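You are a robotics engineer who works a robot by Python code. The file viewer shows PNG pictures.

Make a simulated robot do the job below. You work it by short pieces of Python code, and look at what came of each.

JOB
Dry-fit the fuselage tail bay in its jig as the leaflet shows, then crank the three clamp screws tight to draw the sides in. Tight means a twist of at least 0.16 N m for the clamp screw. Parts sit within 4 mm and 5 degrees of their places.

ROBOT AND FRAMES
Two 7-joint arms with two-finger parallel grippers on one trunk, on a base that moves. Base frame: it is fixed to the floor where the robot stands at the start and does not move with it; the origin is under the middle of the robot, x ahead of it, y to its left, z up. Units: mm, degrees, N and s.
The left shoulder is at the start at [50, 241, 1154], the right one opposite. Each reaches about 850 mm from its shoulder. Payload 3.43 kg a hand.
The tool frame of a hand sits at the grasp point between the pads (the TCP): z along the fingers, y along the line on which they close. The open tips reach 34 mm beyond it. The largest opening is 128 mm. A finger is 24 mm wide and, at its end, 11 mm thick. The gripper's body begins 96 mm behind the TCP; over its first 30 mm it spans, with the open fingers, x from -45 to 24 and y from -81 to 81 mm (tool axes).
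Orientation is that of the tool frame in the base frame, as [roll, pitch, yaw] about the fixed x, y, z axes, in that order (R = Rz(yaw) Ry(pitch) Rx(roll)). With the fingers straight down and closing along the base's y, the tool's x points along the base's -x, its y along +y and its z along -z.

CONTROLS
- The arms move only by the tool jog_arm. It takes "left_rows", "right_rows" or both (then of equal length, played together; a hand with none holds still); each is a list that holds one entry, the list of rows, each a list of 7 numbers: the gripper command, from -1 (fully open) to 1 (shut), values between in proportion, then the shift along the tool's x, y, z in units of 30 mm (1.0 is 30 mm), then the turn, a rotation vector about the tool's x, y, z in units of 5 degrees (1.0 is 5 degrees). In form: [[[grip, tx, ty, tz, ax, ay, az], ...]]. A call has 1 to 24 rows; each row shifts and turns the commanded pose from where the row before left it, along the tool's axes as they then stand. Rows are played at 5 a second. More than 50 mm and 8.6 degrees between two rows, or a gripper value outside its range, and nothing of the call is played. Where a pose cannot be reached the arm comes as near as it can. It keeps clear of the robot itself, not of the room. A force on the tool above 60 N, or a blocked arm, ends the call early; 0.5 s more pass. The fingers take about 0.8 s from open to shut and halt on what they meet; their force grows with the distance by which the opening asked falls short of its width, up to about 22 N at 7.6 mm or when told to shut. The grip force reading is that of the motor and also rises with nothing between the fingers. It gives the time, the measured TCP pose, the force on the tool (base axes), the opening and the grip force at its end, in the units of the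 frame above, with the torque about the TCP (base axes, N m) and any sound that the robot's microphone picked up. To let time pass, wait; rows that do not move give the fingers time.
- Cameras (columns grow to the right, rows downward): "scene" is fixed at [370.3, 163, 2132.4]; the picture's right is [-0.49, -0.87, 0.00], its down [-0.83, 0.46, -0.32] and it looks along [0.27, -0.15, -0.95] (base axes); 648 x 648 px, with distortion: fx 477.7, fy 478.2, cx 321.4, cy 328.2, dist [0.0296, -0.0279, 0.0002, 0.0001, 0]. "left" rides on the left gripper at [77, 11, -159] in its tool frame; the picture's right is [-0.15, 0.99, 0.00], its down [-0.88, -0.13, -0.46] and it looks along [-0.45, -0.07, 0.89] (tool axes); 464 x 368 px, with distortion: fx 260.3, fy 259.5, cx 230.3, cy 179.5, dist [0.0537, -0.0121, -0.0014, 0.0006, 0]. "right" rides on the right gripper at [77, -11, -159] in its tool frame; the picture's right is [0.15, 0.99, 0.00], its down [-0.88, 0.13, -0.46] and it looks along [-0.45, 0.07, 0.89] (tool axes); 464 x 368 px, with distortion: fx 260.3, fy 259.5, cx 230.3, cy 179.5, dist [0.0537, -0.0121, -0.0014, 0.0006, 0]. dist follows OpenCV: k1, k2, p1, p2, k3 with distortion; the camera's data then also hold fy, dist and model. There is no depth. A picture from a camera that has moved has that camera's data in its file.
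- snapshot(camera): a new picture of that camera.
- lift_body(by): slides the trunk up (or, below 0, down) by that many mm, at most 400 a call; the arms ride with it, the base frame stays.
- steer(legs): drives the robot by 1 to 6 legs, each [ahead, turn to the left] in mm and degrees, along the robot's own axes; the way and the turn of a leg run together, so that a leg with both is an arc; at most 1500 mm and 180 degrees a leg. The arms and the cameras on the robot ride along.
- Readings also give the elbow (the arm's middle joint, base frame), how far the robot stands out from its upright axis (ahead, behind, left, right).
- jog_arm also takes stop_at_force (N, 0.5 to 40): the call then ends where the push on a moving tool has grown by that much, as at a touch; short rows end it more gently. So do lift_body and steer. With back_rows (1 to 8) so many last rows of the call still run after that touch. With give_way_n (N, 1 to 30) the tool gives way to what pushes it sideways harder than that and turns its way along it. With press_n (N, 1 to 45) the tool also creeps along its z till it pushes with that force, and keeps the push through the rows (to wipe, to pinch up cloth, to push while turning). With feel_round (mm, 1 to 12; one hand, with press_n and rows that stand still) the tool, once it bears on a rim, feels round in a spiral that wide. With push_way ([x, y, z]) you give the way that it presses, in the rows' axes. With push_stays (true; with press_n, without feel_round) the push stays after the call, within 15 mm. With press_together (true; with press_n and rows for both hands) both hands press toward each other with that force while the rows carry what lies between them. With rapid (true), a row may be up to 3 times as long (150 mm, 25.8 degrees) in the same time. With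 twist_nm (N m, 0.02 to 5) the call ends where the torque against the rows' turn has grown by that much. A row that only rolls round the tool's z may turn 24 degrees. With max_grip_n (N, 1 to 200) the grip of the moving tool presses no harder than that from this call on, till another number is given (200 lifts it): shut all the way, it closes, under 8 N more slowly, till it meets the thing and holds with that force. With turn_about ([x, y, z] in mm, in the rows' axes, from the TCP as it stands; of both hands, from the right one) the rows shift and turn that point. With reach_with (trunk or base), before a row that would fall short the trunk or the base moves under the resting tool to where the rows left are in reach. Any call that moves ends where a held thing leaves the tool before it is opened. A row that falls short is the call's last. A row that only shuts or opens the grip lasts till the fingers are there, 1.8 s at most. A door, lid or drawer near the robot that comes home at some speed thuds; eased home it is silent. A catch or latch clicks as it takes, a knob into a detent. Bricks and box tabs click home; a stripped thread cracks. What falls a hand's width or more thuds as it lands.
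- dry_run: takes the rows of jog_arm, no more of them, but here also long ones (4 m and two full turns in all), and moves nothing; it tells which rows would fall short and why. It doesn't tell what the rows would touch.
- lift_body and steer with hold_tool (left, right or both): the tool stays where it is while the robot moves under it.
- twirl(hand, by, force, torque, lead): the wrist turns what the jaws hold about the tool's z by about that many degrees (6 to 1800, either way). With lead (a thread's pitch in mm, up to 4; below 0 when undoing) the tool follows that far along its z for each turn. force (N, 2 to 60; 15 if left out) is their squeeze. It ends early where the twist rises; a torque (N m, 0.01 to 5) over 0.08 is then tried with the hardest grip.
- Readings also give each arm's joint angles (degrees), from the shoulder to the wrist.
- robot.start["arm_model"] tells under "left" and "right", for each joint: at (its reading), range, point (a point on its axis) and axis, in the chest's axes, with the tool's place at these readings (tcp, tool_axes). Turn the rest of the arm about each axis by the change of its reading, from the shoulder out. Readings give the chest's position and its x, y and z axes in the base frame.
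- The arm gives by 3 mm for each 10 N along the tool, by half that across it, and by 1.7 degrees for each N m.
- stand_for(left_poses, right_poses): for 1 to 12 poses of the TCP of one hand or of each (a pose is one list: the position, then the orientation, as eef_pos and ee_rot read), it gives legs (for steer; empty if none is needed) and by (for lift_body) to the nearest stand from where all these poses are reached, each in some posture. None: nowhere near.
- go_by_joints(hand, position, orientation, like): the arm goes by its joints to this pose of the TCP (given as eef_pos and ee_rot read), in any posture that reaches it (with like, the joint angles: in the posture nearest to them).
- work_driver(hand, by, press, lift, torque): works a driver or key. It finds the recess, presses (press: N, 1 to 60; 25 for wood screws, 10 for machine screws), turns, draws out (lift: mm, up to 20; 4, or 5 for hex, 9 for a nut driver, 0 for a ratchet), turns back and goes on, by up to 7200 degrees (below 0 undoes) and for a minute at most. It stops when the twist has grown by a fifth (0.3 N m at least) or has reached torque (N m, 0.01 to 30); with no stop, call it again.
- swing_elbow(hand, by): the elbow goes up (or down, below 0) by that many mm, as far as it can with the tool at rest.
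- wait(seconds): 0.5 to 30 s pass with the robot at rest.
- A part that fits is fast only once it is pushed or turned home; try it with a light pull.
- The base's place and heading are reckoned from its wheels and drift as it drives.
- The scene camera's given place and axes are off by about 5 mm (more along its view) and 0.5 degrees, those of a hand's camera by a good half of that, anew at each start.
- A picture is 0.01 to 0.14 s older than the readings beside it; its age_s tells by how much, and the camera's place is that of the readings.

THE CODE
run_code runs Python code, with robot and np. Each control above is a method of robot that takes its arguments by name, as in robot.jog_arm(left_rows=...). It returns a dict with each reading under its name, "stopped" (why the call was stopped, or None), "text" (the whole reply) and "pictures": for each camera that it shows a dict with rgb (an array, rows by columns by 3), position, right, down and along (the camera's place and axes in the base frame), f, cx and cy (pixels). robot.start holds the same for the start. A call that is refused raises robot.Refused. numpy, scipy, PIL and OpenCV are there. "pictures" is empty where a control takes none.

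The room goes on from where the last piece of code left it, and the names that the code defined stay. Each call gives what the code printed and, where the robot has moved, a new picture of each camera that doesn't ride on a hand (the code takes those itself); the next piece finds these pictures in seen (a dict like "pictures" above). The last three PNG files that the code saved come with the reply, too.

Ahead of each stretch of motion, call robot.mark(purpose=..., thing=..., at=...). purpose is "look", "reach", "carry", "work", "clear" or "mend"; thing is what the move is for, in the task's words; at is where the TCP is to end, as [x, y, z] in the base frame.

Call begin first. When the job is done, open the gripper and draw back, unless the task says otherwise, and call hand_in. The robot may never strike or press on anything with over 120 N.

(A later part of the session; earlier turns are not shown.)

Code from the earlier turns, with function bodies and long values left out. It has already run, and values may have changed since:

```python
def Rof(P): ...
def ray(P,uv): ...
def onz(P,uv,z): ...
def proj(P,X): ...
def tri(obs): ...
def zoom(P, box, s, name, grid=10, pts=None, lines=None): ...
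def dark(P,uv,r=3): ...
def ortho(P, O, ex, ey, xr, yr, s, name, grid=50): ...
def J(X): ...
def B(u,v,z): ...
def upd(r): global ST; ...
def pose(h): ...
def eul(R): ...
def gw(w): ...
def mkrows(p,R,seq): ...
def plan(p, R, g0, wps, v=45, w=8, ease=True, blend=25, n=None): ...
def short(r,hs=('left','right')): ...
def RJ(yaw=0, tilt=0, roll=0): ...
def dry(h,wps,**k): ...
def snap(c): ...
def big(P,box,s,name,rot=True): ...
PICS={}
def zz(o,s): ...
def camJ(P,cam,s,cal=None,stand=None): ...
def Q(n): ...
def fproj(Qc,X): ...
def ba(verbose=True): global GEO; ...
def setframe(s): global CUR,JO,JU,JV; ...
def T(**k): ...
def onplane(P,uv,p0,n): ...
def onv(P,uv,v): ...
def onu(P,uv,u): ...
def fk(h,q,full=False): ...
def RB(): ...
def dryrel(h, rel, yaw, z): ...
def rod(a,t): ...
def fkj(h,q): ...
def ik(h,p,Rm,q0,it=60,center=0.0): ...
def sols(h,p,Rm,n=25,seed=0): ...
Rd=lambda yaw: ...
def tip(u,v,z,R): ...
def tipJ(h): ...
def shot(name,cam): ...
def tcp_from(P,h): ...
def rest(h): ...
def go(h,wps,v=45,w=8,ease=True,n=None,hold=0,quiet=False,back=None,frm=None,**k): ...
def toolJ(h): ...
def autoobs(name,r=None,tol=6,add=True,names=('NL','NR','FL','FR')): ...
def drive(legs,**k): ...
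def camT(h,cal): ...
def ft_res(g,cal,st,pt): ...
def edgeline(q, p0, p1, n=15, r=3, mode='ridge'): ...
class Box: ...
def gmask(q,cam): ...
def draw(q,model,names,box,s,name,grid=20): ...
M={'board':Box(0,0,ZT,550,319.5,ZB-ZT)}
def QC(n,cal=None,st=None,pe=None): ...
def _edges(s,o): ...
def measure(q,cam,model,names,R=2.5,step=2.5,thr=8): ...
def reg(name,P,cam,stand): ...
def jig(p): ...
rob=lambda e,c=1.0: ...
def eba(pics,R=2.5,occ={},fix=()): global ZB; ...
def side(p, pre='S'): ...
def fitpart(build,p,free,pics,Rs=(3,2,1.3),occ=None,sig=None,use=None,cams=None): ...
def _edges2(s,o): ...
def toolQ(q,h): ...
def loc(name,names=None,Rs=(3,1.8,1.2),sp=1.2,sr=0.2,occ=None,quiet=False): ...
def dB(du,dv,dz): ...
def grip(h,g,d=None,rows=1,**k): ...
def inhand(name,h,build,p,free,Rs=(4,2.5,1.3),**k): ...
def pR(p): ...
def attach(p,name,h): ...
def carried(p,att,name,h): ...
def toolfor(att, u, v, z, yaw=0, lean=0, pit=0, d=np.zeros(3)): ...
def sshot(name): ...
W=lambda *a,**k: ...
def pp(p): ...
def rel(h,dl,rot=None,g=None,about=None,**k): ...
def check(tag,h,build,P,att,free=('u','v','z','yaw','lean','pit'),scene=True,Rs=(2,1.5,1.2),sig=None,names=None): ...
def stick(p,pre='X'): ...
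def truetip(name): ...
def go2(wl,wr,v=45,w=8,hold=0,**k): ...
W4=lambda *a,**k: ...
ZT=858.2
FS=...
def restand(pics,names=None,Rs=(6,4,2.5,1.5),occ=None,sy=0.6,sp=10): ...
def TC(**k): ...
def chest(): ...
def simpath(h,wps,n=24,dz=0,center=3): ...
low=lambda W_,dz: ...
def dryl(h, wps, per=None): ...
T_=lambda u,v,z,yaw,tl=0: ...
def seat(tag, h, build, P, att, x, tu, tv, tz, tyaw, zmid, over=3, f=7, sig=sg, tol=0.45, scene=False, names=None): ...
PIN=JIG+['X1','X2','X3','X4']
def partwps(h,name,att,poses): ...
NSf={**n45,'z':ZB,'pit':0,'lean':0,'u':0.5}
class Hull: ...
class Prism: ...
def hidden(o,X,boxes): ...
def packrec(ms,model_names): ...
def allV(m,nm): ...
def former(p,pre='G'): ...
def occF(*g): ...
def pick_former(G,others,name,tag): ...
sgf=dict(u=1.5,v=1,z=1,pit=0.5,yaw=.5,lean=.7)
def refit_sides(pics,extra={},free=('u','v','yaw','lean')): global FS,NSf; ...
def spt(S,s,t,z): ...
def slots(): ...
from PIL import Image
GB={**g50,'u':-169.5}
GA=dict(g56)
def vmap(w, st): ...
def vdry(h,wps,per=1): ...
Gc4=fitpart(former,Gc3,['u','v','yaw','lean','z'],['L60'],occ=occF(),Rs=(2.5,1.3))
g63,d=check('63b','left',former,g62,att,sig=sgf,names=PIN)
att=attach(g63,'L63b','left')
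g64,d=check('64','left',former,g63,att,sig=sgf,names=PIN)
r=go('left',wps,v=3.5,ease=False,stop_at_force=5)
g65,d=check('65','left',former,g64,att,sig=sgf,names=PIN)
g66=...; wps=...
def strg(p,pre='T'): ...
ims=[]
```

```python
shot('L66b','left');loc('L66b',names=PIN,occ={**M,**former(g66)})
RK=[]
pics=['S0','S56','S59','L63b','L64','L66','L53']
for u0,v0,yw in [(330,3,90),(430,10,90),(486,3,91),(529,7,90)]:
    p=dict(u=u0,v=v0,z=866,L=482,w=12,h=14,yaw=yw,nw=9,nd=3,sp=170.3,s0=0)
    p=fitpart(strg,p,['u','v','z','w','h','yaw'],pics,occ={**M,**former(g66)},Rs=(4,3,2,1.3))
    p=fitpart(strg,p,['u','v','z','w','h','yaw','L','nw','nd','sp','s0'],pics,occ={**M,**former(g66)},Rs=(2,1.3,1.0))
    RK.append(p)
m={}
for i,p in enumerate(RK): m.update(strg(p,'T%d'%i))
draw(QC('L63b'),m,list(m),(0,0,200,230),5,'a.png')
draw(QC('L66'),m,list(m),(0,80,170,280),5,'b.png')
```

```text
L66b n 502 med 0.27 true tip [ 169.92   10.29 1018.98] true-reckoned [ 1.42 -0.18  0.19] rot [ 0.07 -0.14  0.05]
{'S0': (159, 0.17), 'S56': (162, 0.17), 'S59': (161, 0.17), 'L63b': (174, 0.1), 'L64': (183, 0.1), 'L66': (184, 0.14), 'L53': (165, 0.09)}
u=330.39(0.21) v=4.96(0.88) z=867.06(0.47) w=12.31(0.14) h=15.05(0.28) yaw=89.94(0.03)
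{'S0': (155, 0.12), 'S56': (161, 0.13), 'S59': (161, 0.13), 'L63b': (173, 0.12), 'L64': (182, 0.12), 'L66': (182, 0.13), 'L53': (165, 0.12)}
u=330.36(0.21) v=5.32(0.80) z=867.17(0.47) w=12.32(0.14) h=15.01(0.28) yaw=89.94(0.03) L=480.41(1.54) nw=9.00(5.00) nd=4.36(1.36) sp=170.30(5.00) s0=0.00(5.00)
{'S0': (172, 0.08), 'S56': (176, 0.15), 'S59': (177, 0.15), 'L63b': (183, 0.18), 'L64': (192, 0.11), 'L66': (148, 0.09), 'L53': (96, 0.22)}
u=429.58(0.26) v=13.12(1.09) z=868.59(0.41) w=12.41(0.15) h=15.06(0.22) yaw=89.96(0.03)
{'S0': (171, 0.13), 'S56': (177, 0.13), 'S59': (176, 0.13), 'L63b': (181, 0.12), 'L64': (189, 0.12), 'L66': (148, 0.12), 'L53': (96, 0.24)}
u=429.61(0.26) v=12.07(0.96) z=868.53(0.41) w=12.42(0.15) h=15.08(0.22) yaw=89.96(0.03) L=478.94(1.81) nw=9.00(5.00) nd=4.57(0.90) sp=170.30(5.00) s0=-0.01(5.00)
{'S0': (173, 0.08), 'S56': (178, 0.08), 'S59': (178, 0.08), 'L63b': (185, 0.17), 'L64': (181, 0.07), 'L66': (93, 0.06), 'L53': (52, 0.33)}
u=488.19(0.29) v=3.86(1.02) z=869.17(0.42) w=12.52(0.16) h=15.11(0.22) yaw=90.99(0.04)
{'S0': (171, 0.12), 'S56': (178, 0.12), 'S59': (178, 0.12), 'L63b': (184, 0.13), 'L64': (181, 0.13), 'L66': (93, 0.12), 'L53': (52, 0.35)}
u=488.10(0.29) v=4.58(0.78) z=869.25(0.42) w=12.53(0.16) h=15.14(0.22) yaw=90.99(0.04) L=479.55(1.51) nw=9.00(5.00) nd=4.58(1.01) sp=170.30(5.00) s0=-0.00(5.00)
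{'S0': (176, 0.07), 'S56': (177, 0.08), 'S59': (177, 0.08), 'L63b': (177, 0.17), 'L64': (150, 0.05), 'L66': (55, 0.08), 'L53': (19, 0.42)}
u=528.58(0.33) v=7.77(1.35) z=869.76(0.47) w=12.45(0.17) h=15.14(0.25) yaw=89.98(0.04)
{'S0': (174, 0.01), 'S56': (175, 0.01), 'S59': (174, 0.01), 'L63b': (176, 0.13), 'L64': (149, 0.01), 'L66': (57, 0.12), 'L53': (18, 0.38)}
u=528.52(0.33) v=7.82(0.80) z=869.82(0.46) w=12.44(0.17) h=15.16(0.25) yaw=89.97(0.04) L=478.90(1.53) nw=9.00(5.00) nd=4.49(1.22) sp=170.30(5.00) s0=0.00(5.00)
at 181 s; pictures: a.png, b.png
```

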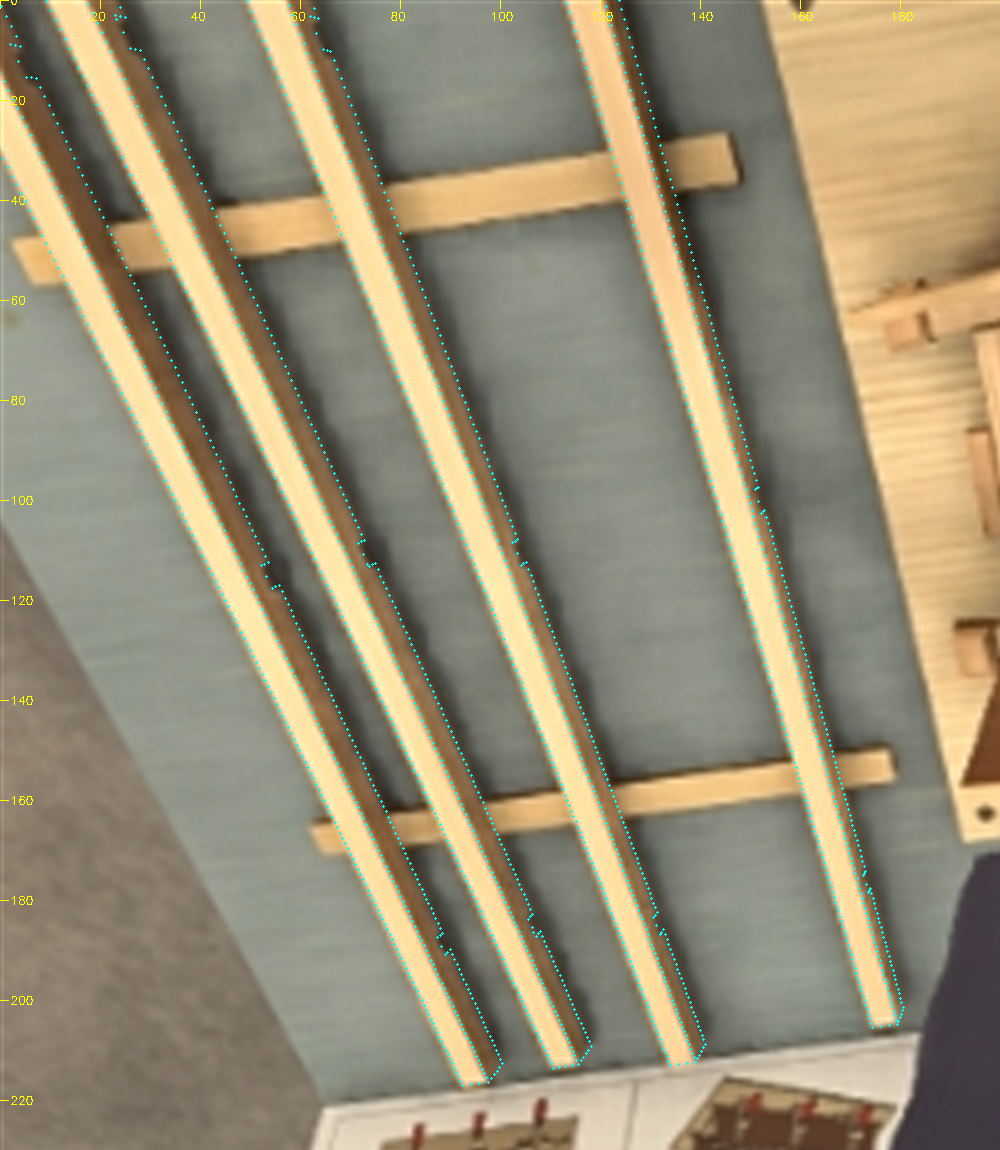

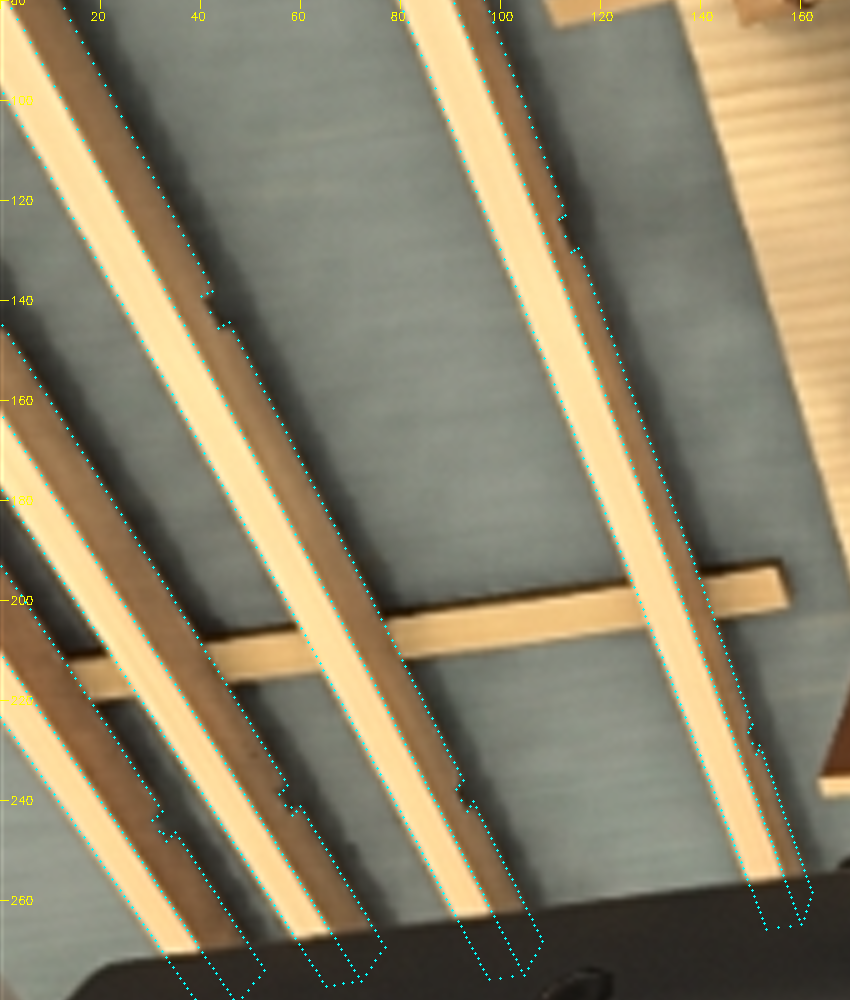

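```python
robot.mark(purpose='clear',thing='smallest former',at=list(B(170,10,1111)))
grip('left',gw(24))
shot('L67','left');loc('L67',names=PIN,occ={**M,**former(g66)})
GC=fitpart(former,{**g66,'z':891.4},['u','v','z','yaw','lean','pit'],['L67'],Rs=(3,2,1.2),sig=dict(u=1,v=1,z=3,pit=.5,yaw=.5,lean=.7))
M.update(former(GC,'Gc'))
t0=tipJ('left')
go('left',[T_(t0[0],t0[1],1079,0)],v=35,quiet=True)
SF=dict(u=-98.2,v=391.6,z=ZT,L=480,w=12.3,h=15,yaw=7.35,nw=9.5,nd=4,sp=170.6,s0=0)
gp=spt(SF,-95,0,15);print(gp)
for dz in (0,-70):
    st=RB()+(dz,)
    a=[T_(100,130,1079,25),T_(-60,260,1000,70),T_(gp[0],gp[1]-25,930,97.3),T_(gp[0],gp[1],866,97.3),T_(gp[0],gp[1]-8,930,97.3),T_(-150,250,1050,90),T_(-95,97,1060,85),T_(-95,97,1027,85)]
    print(dz,vdry('left',[vmap(w,st) for w in a],per=3))
```

```text
t=181.6 stopped=None
 left J=[ 170.2     8.77 1053.2 ] rot=[-179.9, 0.1, 170.3] F=[0.6, -0.4, -0.4] T=[0.04, 0.01, 0.0] w=23.8 gf=0.1 q=[124.3, 73.4, -120.6, 91.9, -80.7, 92.1, -73.9] tip [ 170.26    8.83 1019.2 ]
L67 n 480 med 0.26 true tip [ 170.27   10.34 1017.95] true-reckoned [ 0.79  0.5  -0.52] rot [ 0.06 -0.11  0.02]
{'L67': (162, 0.21)}
u=171.13(0.24) v=9.83(0.64) z=891.68(0.95) yaw=89.81(0.11) lean=-0.26(0.10) pit=-0.19(0.29)
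[-192.42  379.45  873.2 ]
0 every row is in reach
-70 left hand would fall short: row 4, 5, 6, 7, 8, 9, 10, 11, 12, 13, 14, 15, 16, 17, 18, 19, 20, 21, 22, 23, 24 (row 4: joint 1, 3, 6 at its end (1 is at the shoulder); short by 38.0 mm and 8.0 degrees; another posture of the arm reaches the last pose; with reach_with the robot looks for a place from which the rows are in reach)
at 183 s; pictures: scene
```

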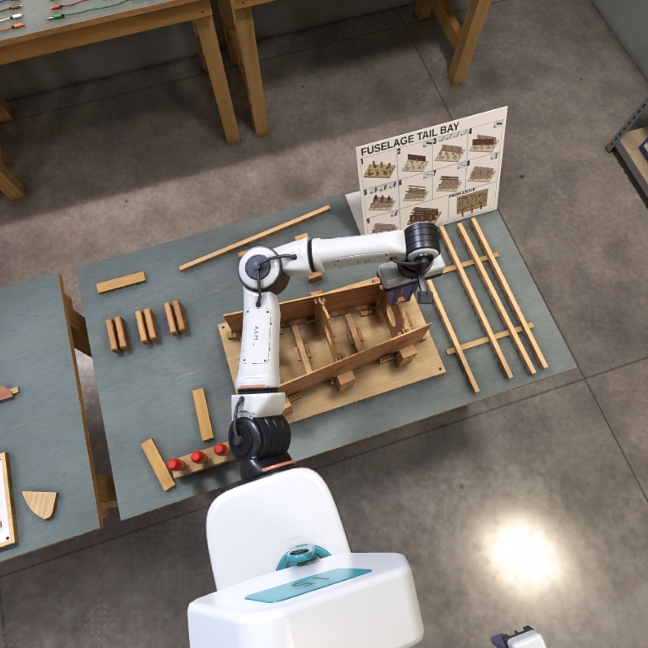

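```python
SF=fitpart(strg,{**SF,'L':480},['u','v','yaw'],['S0','S28','S59','L46','L57','L59','L60','L61','L62','L53'],occ=former(Gc4),Rs=(2,1.3,1.0))
a=[draw(QC(n),strg(SF),['T'],(int(c[0])-25,int(c[1])-20,int(c[0])+25,int(c[1])+20),8,None) for n in ['L57','L60','L53','S59'] for c in [fproj(QC(n),spt(SF,-240,0,10))[0]]]
b=[draw(QC(n),strg(SF),['T'],(int(c[0])-25,int(c[1])-20,int(c[0])+25,int(c[1])+20),8,None) for n,s in [('L57',0),('L59',0),('L59',-170),('S59',240)] for c in [fproj(QC(n),spt(SF,s,0,5))[0]]]
Image.fromarray(np.vstack([np.hstack(a),np.hstack(b)])).save('b.png')
gp=spt(SF,-95,0,15)
robot.mark(purpose='reach',thing='far longeron',at=list(B(gp[0],gp[1],900)))
wps=[T_(100,130,1079,25),T_(-60,260,1005,70),T_(gp[0],gp[1]-14,925,97.3)+(gw(30),)]
tx=dry('left',wps,n=24);print(tx)
if tx.startswith('every'):
    go('left',wps,v=45)
    shot('L68','left');autoobs('L68');loc('L68',names=PIN)
    draw(QC('L68'),{**M,**strg(SF)},list(M)+['T'],(0,0,464,368),2.5,'a.png')
```

```text
{'S0': (173, 0.13), 'S28': (171, 0.13), 'S59': (172, 0.13), 'L46': (122, 0.13), 'L57': (135, 0.26), 'L59': (153, 0.25), 'L60': (131, 0.13), 'L61': (103, 0.37), 'L62': (145, 0.13), 'L53': (19, 0.37)}
u=-99.17(0.79) v=392.08(0.12) yaw=7.33(0.04)
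every row is in reach
t=186.0 stopped=None
 left J=[-194.63  366.3   961.3 ] rot=[179.7, 0.0, -92.0] F=[0.2, 0.4, -0.3] T=[0.01, 0.01, -0.01] w=29.8 gf=0.1 q=[106.6, 108.7, -97.3, 41.1, -99.7, 91.8, -59.8] 
  tip [-194.32  365.76  927.43] err [-1.   -0.03  2.43] rot [-0.07  0.31  0.05] settle [ 0.23 -0.37  0.13] cmd-meas before [ 1.3  -0.54  0.13]
   ["left joints allow a turn about the tool's z of: [110.0, -230.0]"]
L68 [('FL', 0.94, array([-1.27, -2.3 ]))]
L68 n 20 med 0.43 true tip [-193.66  366.64  926.73] true-reckoned [ 0.66  0.88 -0.7 ] rot [ 0.11 -0.13 -0.09]
at 186 s; pictures: scene, b.png, a.png
```

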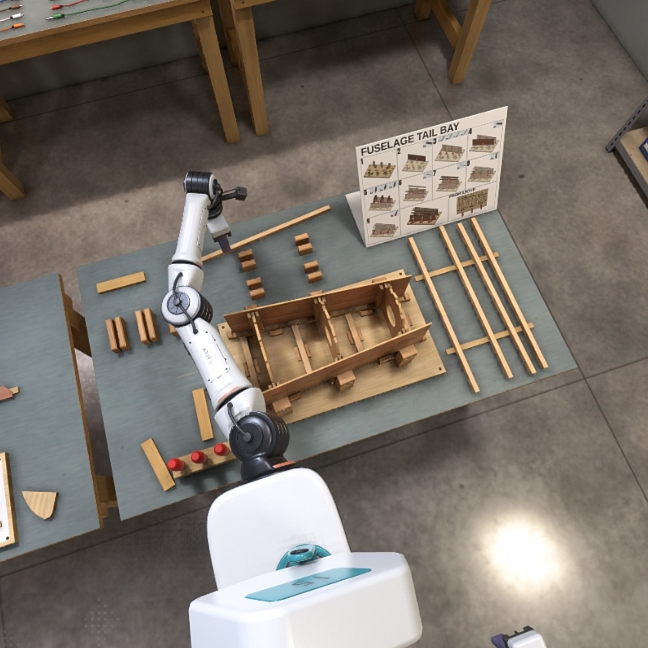

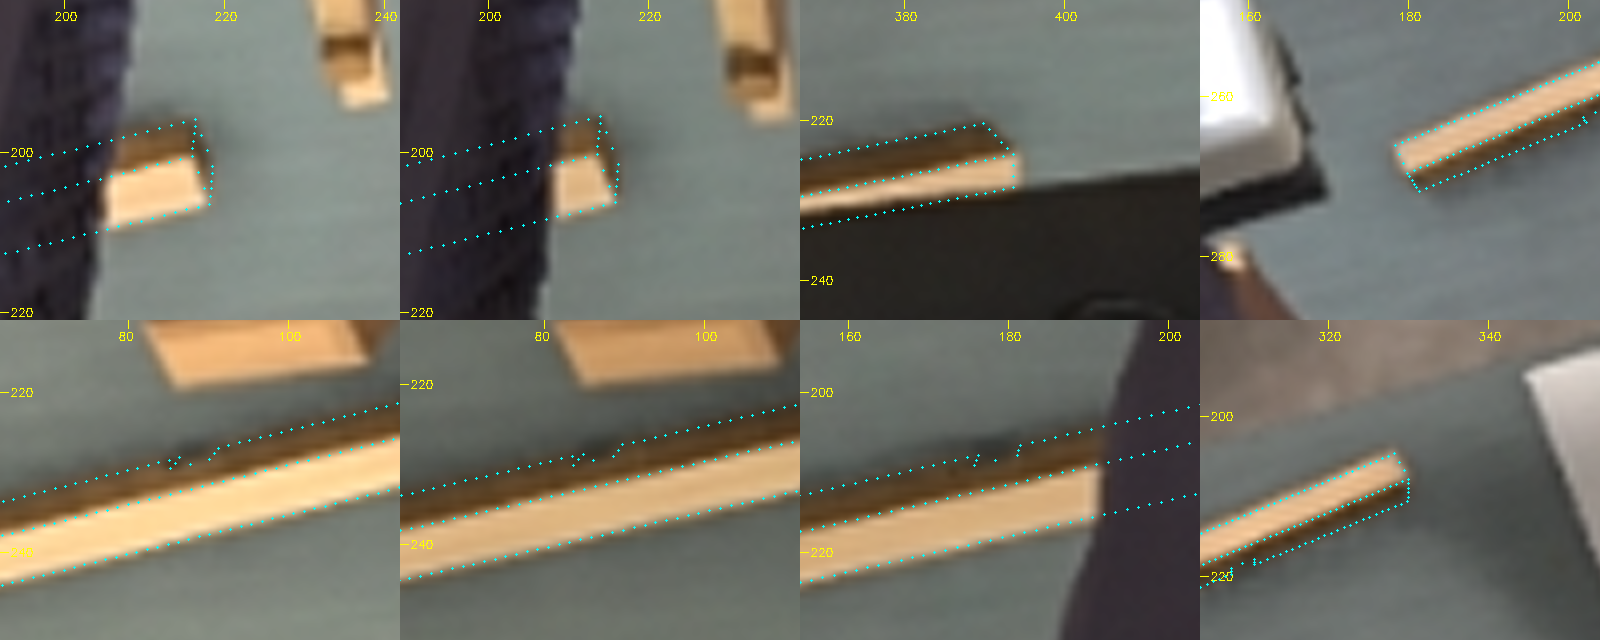

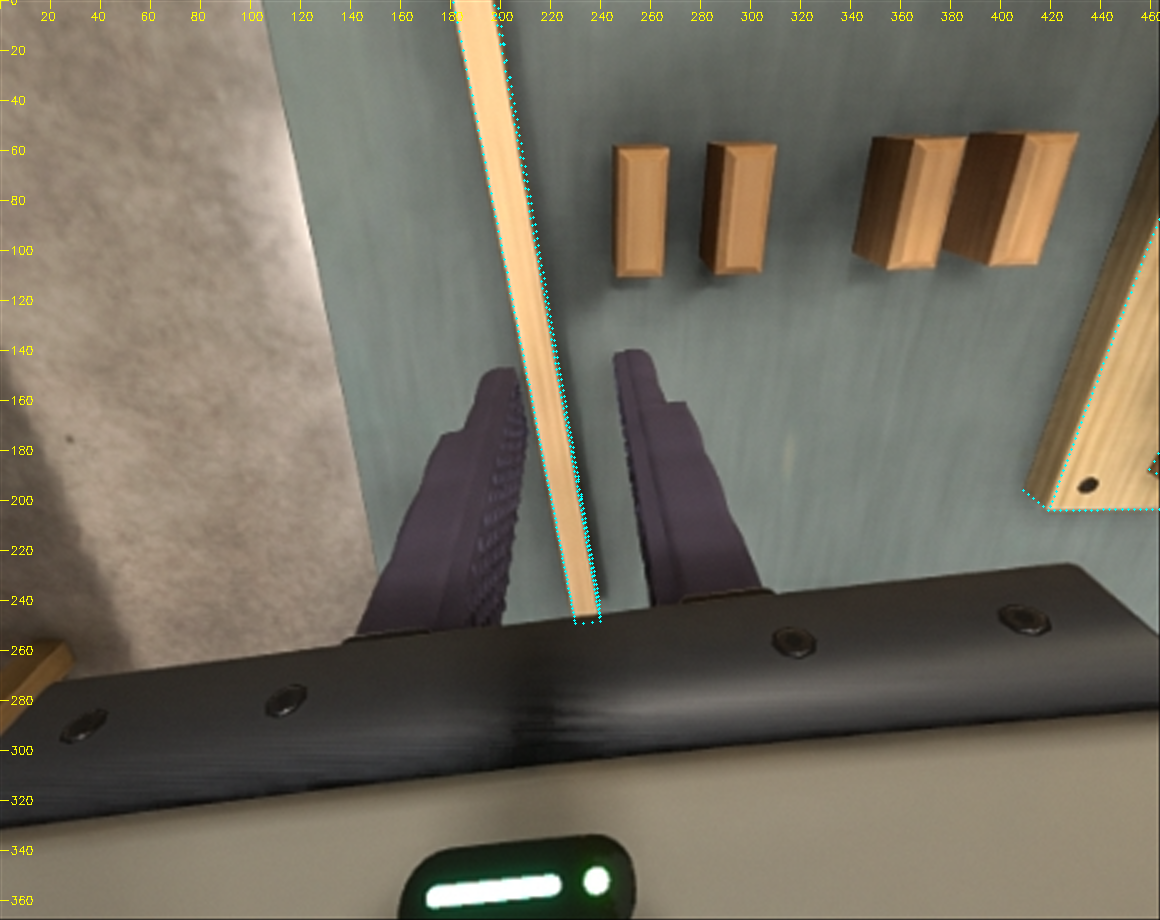

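```python
print(TC(L68=(256,84),L59=(95,212)),TC(L68=(295,83),L59=(88,192)),TC(L68=(368,80),L59=(78,159)),TC(L68=(410,79),L59=(69,136)))
def hold4(p,pre='H'):
    return {pre+str(i):Box(p['u'],p['v%d'%i],ZT,p['su'],p['sv'],p['h'],p['yaw'],p['ch']) for i in range(4)}
```

```text
(array([-142.89,  340.37,  884.4 ]), [array([ 1.3, -1.2]), array([0.8, 0.5])]) (array([-143.24,  305.83,  880.15]), [array([ 1.8, -1.5]), array([1.2, 0.6])]) (array([-146.15,  247.75,  880.41]), [array([-3.4,  2.6]), array([-2.2, -0.9])]) (array([-147.02,  213.12,  880.13]), [array([-4.3,  3. ]), array([-2.8, -1.1])])
at 186 s; pictures: none, as the robot has not moved
```

```python
print(TC(L68=(256,84),L59=(95,212),L63b=(380,215)),TC(L68=(297,83),L59=(88,192),L63b=(382,200)),TC(L68=(377,80),L59=(78,159),L63b=(386,179)),TC(L68=(419,79),L59=(69,136),L63b=(389,164)))
a=zoom(QC('L59'),(30,110,130,230),5,'tmp.jpg');b=zoom(QC('L63b'),(350,140,420,230),6.667,'tmp.jpg')
Image.fromarray(np.hstack([a[:600],b[:600]])).save('a.png')
```

```text
(array([-142.24,  340.77,  883.51]), [array([ 0.7, -2.1]), array([0.7, 0.4]), array([ 0.4, -0.1])]) (array([-143.61,  303.96,  879.37]), [array([ 1.7, -1.3]), array([ 1.2, -0.7]), array([-0.1,  0.9])]) (array([-145.84,  244.67,  882.88]), [array([-7.2,  2.4]), array([-4.2, -2.2]), array([1.1, 0.1])]) (array([-147.07,  209.78,  882.16]), [array([-7.7,  3.1]), array([-4.6, -3. ]), array([0.8, 0.6])])
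at 186 s; pictures: a.png
```

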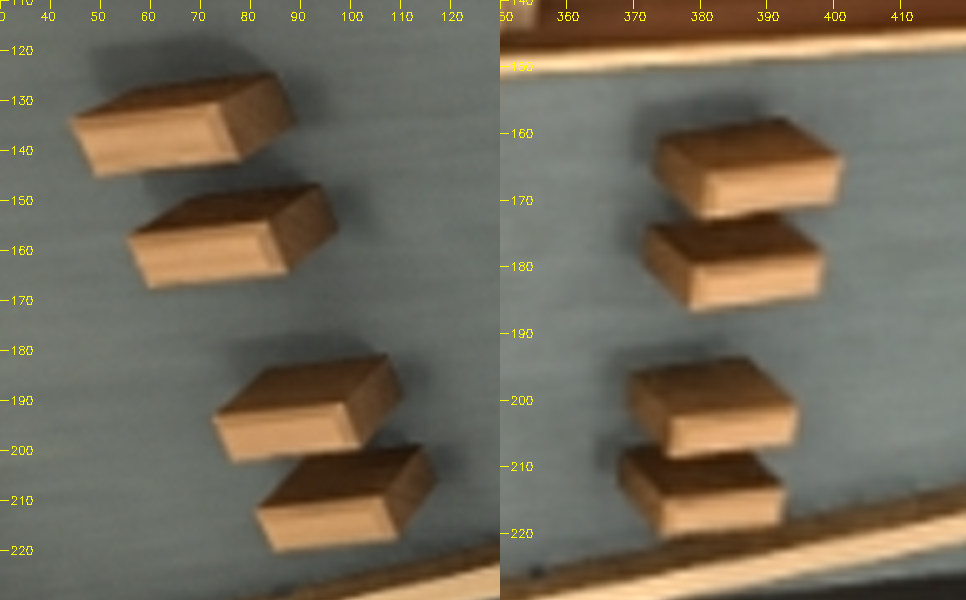

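```python
P4=[TC(L68=(256,84),L59=(96,214.5),L63b=(383.5,216.5)),TC(L68=(297,83),L59=(88,197),L63b=(385,204)),TC(L68=(376,80),L59=(72,161),L63b=(388.5,182)),TC(L68=(418,79),L59=(61,138),L63b=(391,168))]
print(P4)
h4=dict(u=np.mean([p[0][0] for p in P4]),su=40,sv=16,h=np.mean([p[0][2] for p in P4])-ZT,yaw=0,ch=2,**{'v%d'%i:P4[i][0][1] for i in range(4)})
h4=fitpart(hold4,h4,['u','su','sv','h','v0','v1','v2','v3'],['L57','L59','L60','L63b','L64','L53','L68','S59'],occ={**M,**strg(SF)},Rs=(2.5,1.6,1.1))
HL=hold4(h4)
loc('L68',names=list(HL)+['board','T'],occ={**M,**HL,**strg(SF)})
draw(QC('L68'),{**M,**HL,**strg(SF)},list(HL)+['T','board'],(150,0,464,260),3.5,'a.png')
```

```text
[(array([-144.75,  341.52,  889.41]), [array([0.4, 2. ]), array([-0.3,  0.3]), array([-0.7, -0. ])]), (array([-144.71,  307.62,  889.11]), [array([-0.1,  1.7]), array([-0.3, -0.6]), array([-0.5,  0.4])]), (array([-144.54,  246.62,  891.73]), [array([-3.1,  2.1]), array([-2. , -0.5]), array([ 0.1, -0.2])]), (array([-144.78,  212.88,  891.94]), [array([-2.2,  1.7]), array([-1.4, -0.4]), array([-0.1, -0.1])])]
{'L57': (157, 0.27), 'L59': (164, 0.15), 'L60': (164, 0.15), 'L63b': (92, 0.15), 'L64': (82, 0.12), 'L53': (78, 0.15), 'L68': (296, 0.15), 'S59': (64, 0.15)}
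u=-144.91(0.09) su=39.92(0.17) sv=16.09(0.09) h=33.57(0.11) v0=341.39(0.11) v1=307.34(0.09) v2=248.04(0.09) v3=214.09(0.09)
L68 n 460 med 0.20 true tip [-193.75  366.45  925.64] true-reckoned [ 0.57  0.7  -1.79] rot [-0.1  -0.17 -0.11]
at 186 s; pictures: a.png
```

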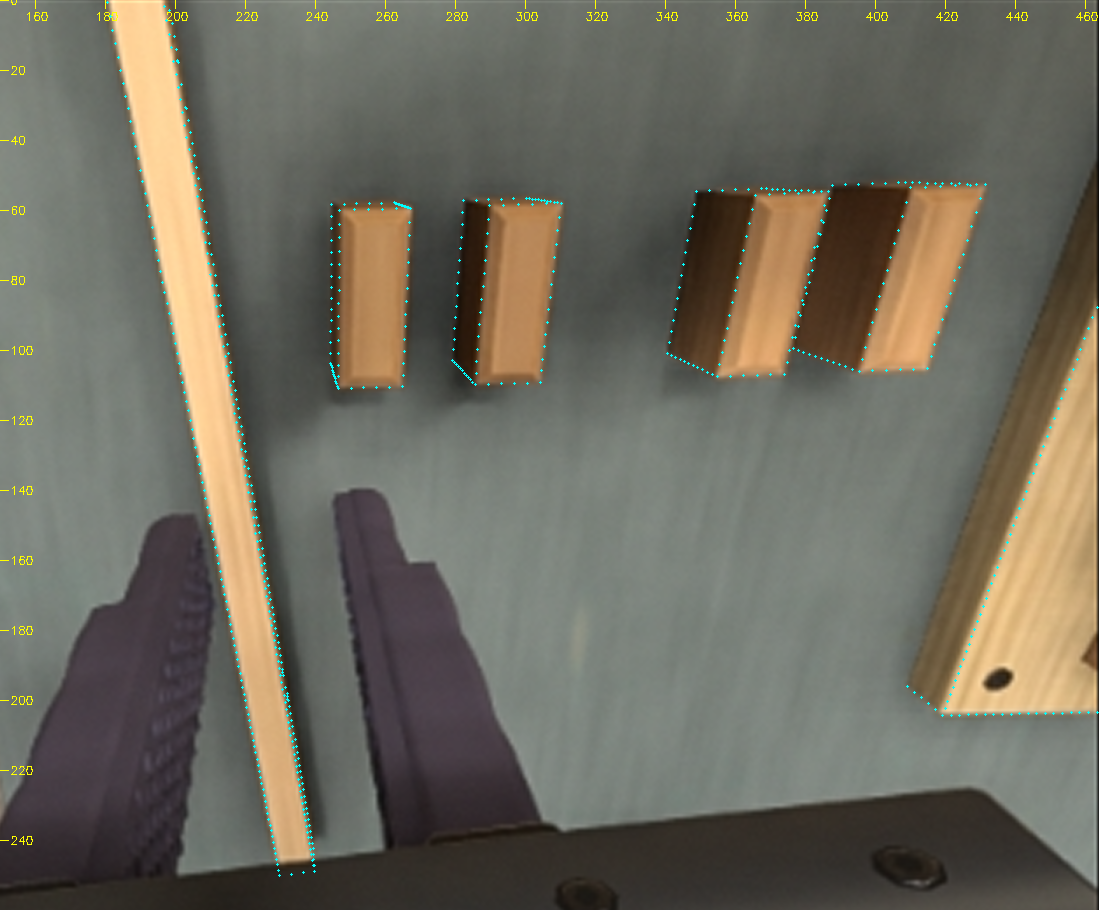

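```python
gp=spt(SF,-95,0,15)
e=np.array([gp[0],gp[1],865.7])-truetip('L68');print(e)
rel('left',[(e[0],e[1],e[2]*.55),e],g=gw(26),v=16)
shot('L69','left');loc('L69',names=list(HL)+['board','T'],occ={**M,**HL,**strg(SF)})
tp,tR=toolQ(QC('L69'),'left');print('target',gp,'tool x',tR[:,0],'yaw',np.degrees(np.arctan2(tR[1,0],tR[0,0])),'z',tR[:,2])
draw(QC('L69'),{**M,**HL,**strg(SF)},list(HL)+['T','board'],(0,0,464,368),2.5,'a.png')
```

```text
[  0.36  13.51 -59.94]
t=187.5 stopped=None
 left J=[-193.22  378.49  898.4 ] rot=[179.7, 0.4, -92.1] F=[0.0, 1.3, -0.4] T=[0.0, -0.02, 0.0] w=25.7 gf=0.0 q=[124.1, 102.0, -132.4, 24.9, -84.9, 80.6, -67.4] 
  tip [-193.81  378.81  864.97] err [ 0.39 -0.43 -2.52] rot [ 0.4  -0.04  0.03] settle [-0.43  0.51  0.57] cmd-meas before [ 1.    0.03 -2.43]
   ["left joints allow a turn about the tool's z of: [100.0, -240.0]"]
L69 n 416 med 0.20 true tip [-192.82  379.15  863.19] true-reckoned [ 0.99  0.33 -1.78] rot [-0.2  -0.08  0.01]
target [-193.39  379.96  873.2 ] tool x [ 0.99  0.13 -0.  ] yaw 7.388668877493352 z [-0.   -0.01 -1.  ]
at 187 s; pictures: scene, a.png
```

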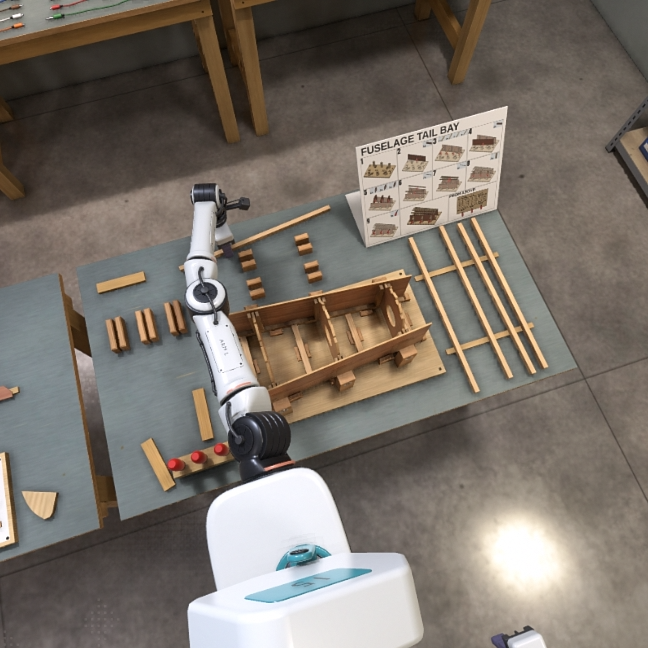

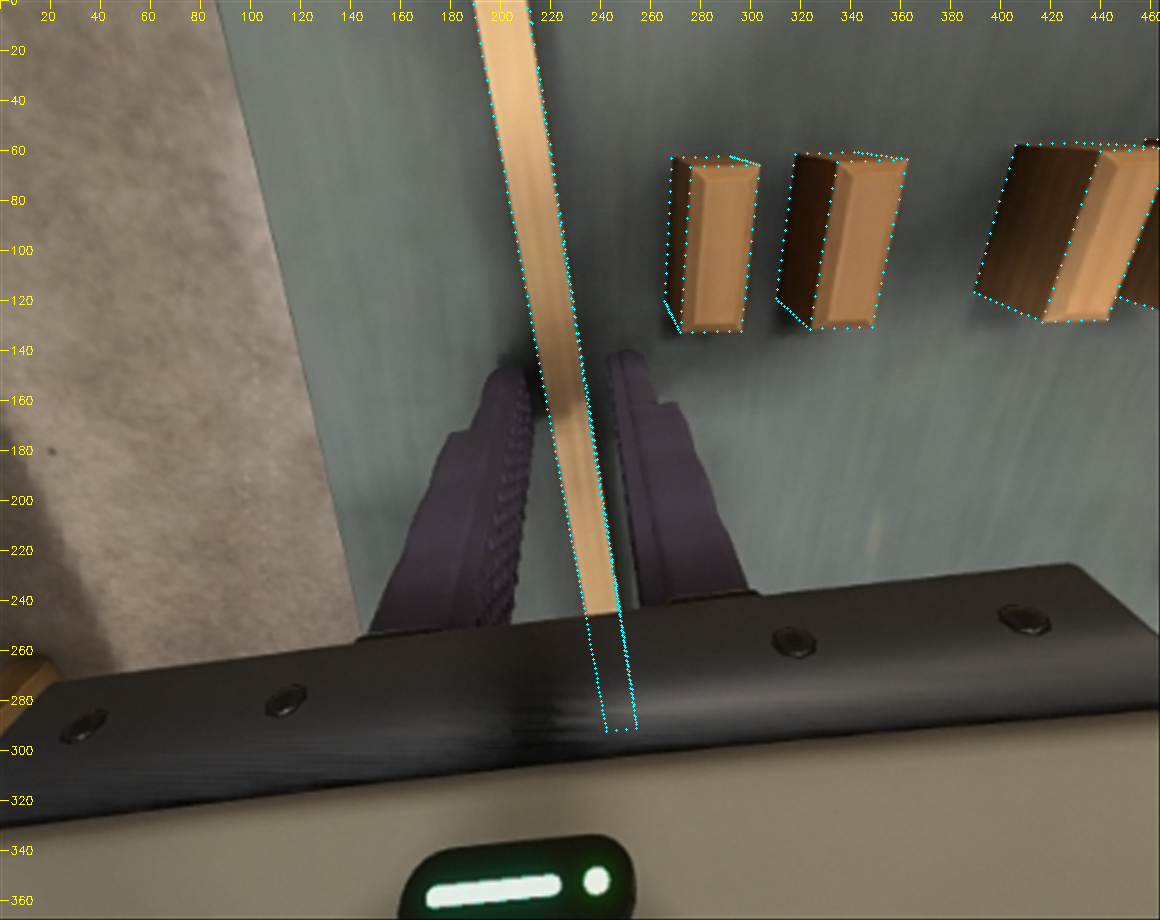

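```python
grip('left',1.0,d=(0,0.7,2.0))
shot('L70','left');loc('L70',names=list(HL)+['board'],occ={**M,**HL,**strg(SF)})
SF1=fitpart(strg,SF,['v','yaw'],['L70'],occ=HL,Rs=(2.5,1.5,1.1),sig=dict(v=1.5,yaw=.4))
att=attach(SF1,'L70','left');print(att)
d=np.zeros(3)
def channel():
    # far/near longeron lines from the formers' shoulders and the sides
    out={}
    for nm,S,sgn in(('far',FS,1),('near',NSf,-1)):
        r=[]
        for G in (GB,GA,GC):
            wall=spt(G,sgn*(G['w']/2-G['sw']),0,G['hs']);a=spt(S,-240,-4,150);b=spt(S,240,-4,150)
            vs=a[1]+(wall[0]-a[0])*(b[1]-a[1])/(b[0]-a[0]);r.append((wall[0],wall[1],vs,(wall[1]+vs)/2,abs(vs-wall[1]),wall[2]))
        out[nm]=np.array(r)
    return out
print(channel(),FS,NSf)
```

```text
t=188.2 stopped=None
 left J=[-192.41  380.35  901.4 ] rot=[179.7, 0.4, -92.1] F=[0.0, -0.4, 0.4] T=[-0.03, -0.04, 0.02] w=11.0 gf=21.7 q=[124.4, 101.6, -132.7, 24.1, -84.7, 80.8, -67.8] tip [-192.62  380.15  867.4 ]
L70 n 295 med 0.17 true tip [-192.43  380.37  865.94] true-reckoned [ 0.61  1.05 -1.14] rot [-0.   -0.05 -0.01]
{'L70': (65, 0.35)}
v=392.93(0.13) yaw=7.44(0.12)
(array([94.12, -0.4 , 41.52]), array([[ 1.  ,  0.  , -0.  ],
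       [ 0.  , -1.  ,  0.01],
       [-0.  , -0.01, -1.  ]]))
{'far': array([[-169.73,   94.82,  110.08,  102.45,   15.26, 1013.95],
       [   0.23,   81.05,   95.31,   88.18,   14.26, 1013.69],
       [ 170.74,   65.38,   80.49,   72.94,   15.1 , 1014.56]]), 'near': array([[-171.83,  -77.17,  -91.01,  -84.09,   13.85, 1014.07],
       [  -0.18,  -60.85,  -76.26,  -68.55,   15.4 , 1014.07],
       [ 170.37,  -46.51,  -61.59,  -54.05,   15.08, 1014.19]])} {'u': np.float64(1.0228138792650199), 'v': np.float64(98.81574502002574), 'z': np.float64(875.6987602213356), 'yaw': np.float64(-4.9670780969438235), 'lean': np.float64(-0.16612465143777305), 'L': 480, 't': np.float64(4.063539042378892), 'H': 150.3, 'd': 11.8, 'hl': 16, 'g0': 0, 'gs': 170.6, 'gp': 20, 'gw': 9.5, 'gd': np.float64(12.18421347105793), 'gh': 136, 'pit': np.float64(-0.03167831880914592)} {'u': np.float64(0.05500608919629387), 'v': np.float64(-80.42956747563377), 'z': np.float64(875.6987602213356), 'yaw': np.float64(-175.08618373808014), 'lean': np.float64(0.0677819272476299), 'L': 480, 't': np.float64(4.063539042378892), 'H': 150.3, 'd': 11.8, 'hl': 16, 'g0': 0, 'gs': 170.6, 'gp': 20, 'gw': 9.5, 'gd': np.float64(12.18421347105793), 'gh': 136, 'pit': 0}
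at 188 s; pictures: scene
```

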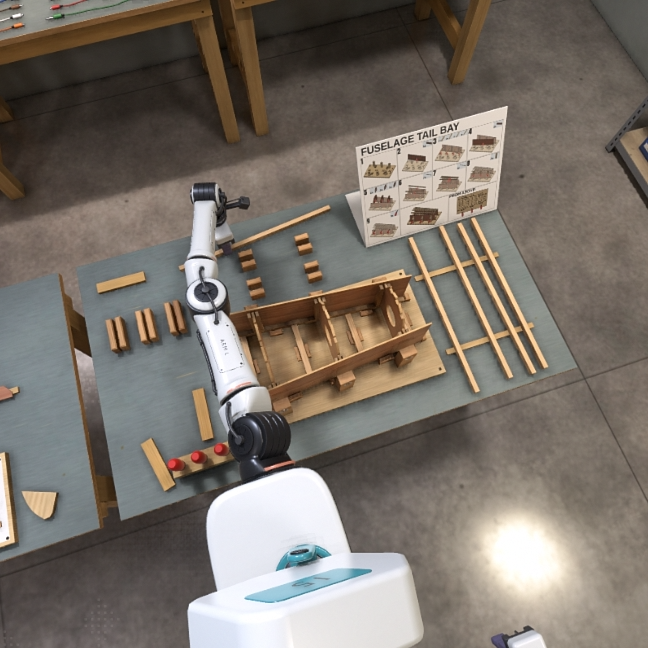

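```python
robot.mark(purpose='carry',thing='far longeron',at=list(W(0,88,1018.5,-4.95)[0]))
wps=[W(-99,391,885,7.4),W(-99,380,925,7),W(-99,280,1010,1),W(-90,205,1048,-3),W(-20,110,1048,-4.95),W(0.2,89,1036,-4.95)]
tx=dry('left',wps,n=24);print(tx)
if tx.startswith('every'):
    r=go('left',wps,v=32)
    s71,d=check('71','left',strg,SF1,att,sig=dict(u=1,v=1,z=1,pit=.5,yaw=.5,lean=.3),names=PIN)
    draw(QC('L71'),{**M,**strg(s71)},list(M)+['T'],(0,0,464,368),2.5,'a.png')
```

```text
every row is in reach
t=191.9 stopped=None
 left J=[ -93.01   96.34 1073.7 ] rot=[179.9, 0.0, -104.2] F=[0.5, -1.0, -0.8] T=[0.01, 0.0, -0.01] w=11.0 gf=22.0 q=[77.8, 127.7, -67.9, 118.1, -77.4, 97.4, -11.9] 
  tip [ -94.89   95.58 1040.09] err [-1.39 -1.27 -3.65] rot [-0.16 -0.14  0.29] settle [-1.87 -0.68  0.39] cmd-meas before [-1.08 -0.08  0.41]
   ["left joints allow a turn about the tool's z of: [160.0, -190.0]"]
L71 n 301 med 0.20 true tip [ -93.92   95.75 1039.88] true-reckoned [ 0.97  0.18 -0.21] rot [ 0.01 -0.04 -0.06]
carried u=-0.09 v=88.40 z=1032.40 yaw=-4.72 lean=0.19 pit=-0.16
{'L71': (65, 0.32), 'S71': (181, 0.08)}
u=0.08(0.85) v=88.44(0.15) z=1032.31(0.54) yaw=-4.68(0.11) lean=0.35(0.28) pit=-0.05(0.32)
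at 192 s; pictures: scene, a.png
```

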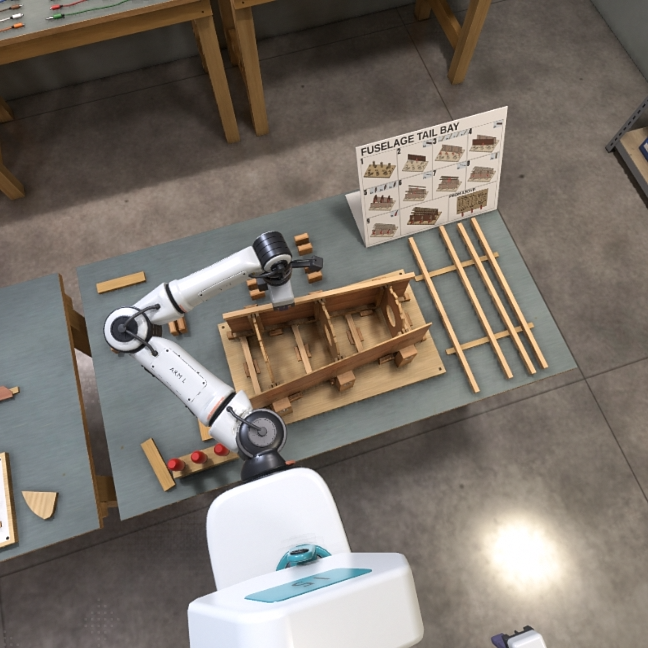

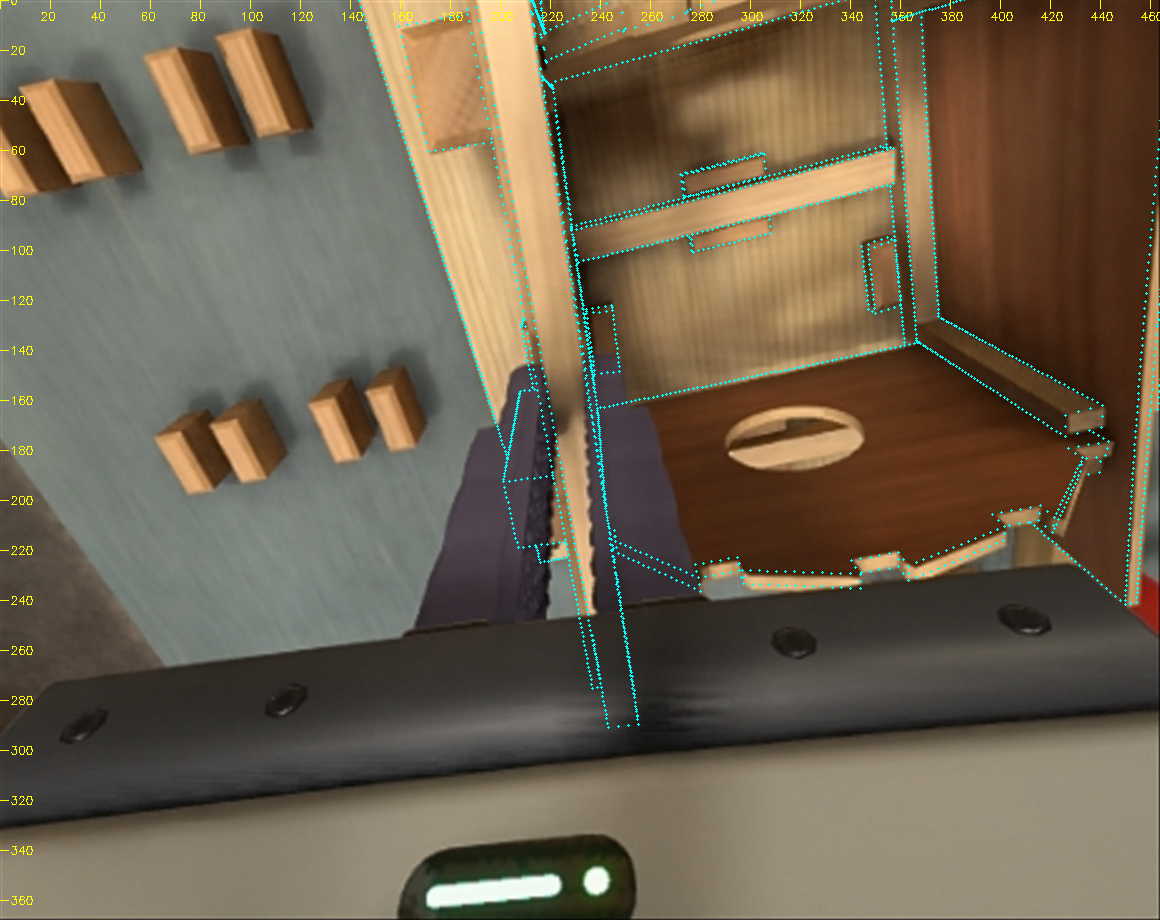

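```python
def refit_formers(pics,extra={},which=('Gb','Ga','Gc')):
    global GA,GB,GC
    for nm in which:
        G={'Gb':GB,'Ga':GA,'Gc':GC}[nm];occ={k:v for k,v in {**M,**extra}.items() if k!=nm}
        G2=fitpart(former,{**G,'z':891.5,'pit':0},['u','v','yaw','lean'],pics,occ=occ,Rs=(2,1.4,1.1),sig=dict(u=1,v=1,yaw=.4,lean=.5))
        G.update(G2);M.update(former(G,nm));print(nm,'shoulders',spt(G,G['w']/2-7,0,122.7),spt(G,-G['w']/2+7,0,122.7))
refit_formers(['L71','S71','L67','L63b'],strg(s71),which=('Gb','Ga'))
att=attach(s71,'L71','left')
wps=partwps('left','L71',att,[(0,87.9,1029,-4.95),(0,87.9,1018.0,-4.95)])
r=go('left',wps,v=2.5,ease=False,stop_at_force=3)
s72,d=check('72','left',strg,s71,att,sig=dict(u=1,v=1,z=1,pit=.5,yaw=.5,lean=.3),names=PIN)
draw(QC('S72'),{**M,**strg(s72)},['T','Fp','Ga','Gb','Gc'],(215,260,425,350),6,'a.png')
```

```text
{'L71': (140, 0.26), 'S71': (33, 0.83), 'L63b': (44, 0.09)}
u=-170.95(0.16) v=7.92(0.23) yaw=89.85(0.14) lean=-0.66(0.08)
Gb shoulders [-172.13  100.23 1014.19] [-172.6   -84.37 1014.19]
{'L71': (52, 0.13), 'S71': (37, 0.32), 'L67': (60, 0.13), 'L63b': (119, 0.27)}
u=-1.07(0.13) v=9.84(0.22) yaw=89.97(0.11) lean=-0.20(0.06)
Ga shoulders [  -1.45   87.09 1014.2 ] [  -1.54  -67.41 1014.2 ]
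t=193.6 stopped=None
 left J=[ -92.42   94.61 1062.9 ] rot=[179.4, 0.1, -104.5] F=[0.0, -0.4, -0.7] T=[0.04, -0.02, -0.04] w=11.0 gf=22.2 q=[77.7, 127.7, -70.2, 118.4, -78.1, 95.4, -12.3] 
  tip [ -92.73   94.23 1027.82] err [ 2.2  -1.29  1.96] rot [ 0.02  0.02 -0.04] settle [-0.24 -0.08 -1.08] cmd-meas before [1.39 1.27 3.65]
   ["left joints allow a turn about the tool's z of: [160.0, -190.0]"]
L72 n 313 med 0.20 true tip [ -92.83   95.2  1027.75] true-reckoned [-0.1   0.97 -0.07] rot [ 0.09  0.04 -0.09]
carried u=1.10 v=87.31 z=1019.92 yaw=-5.01 lean=0.04 pit=0.11
{'L72': (65, 0.32), 'S72': (180, 0.17)}
u=1.14(0.83) v=87.42(0.14) z=1020.15(0.54) yaw=-4.91(0.12) lean=0.23(0.28) pit=0.33(0.33)
at 194 s; pictures: scene, a.png
```

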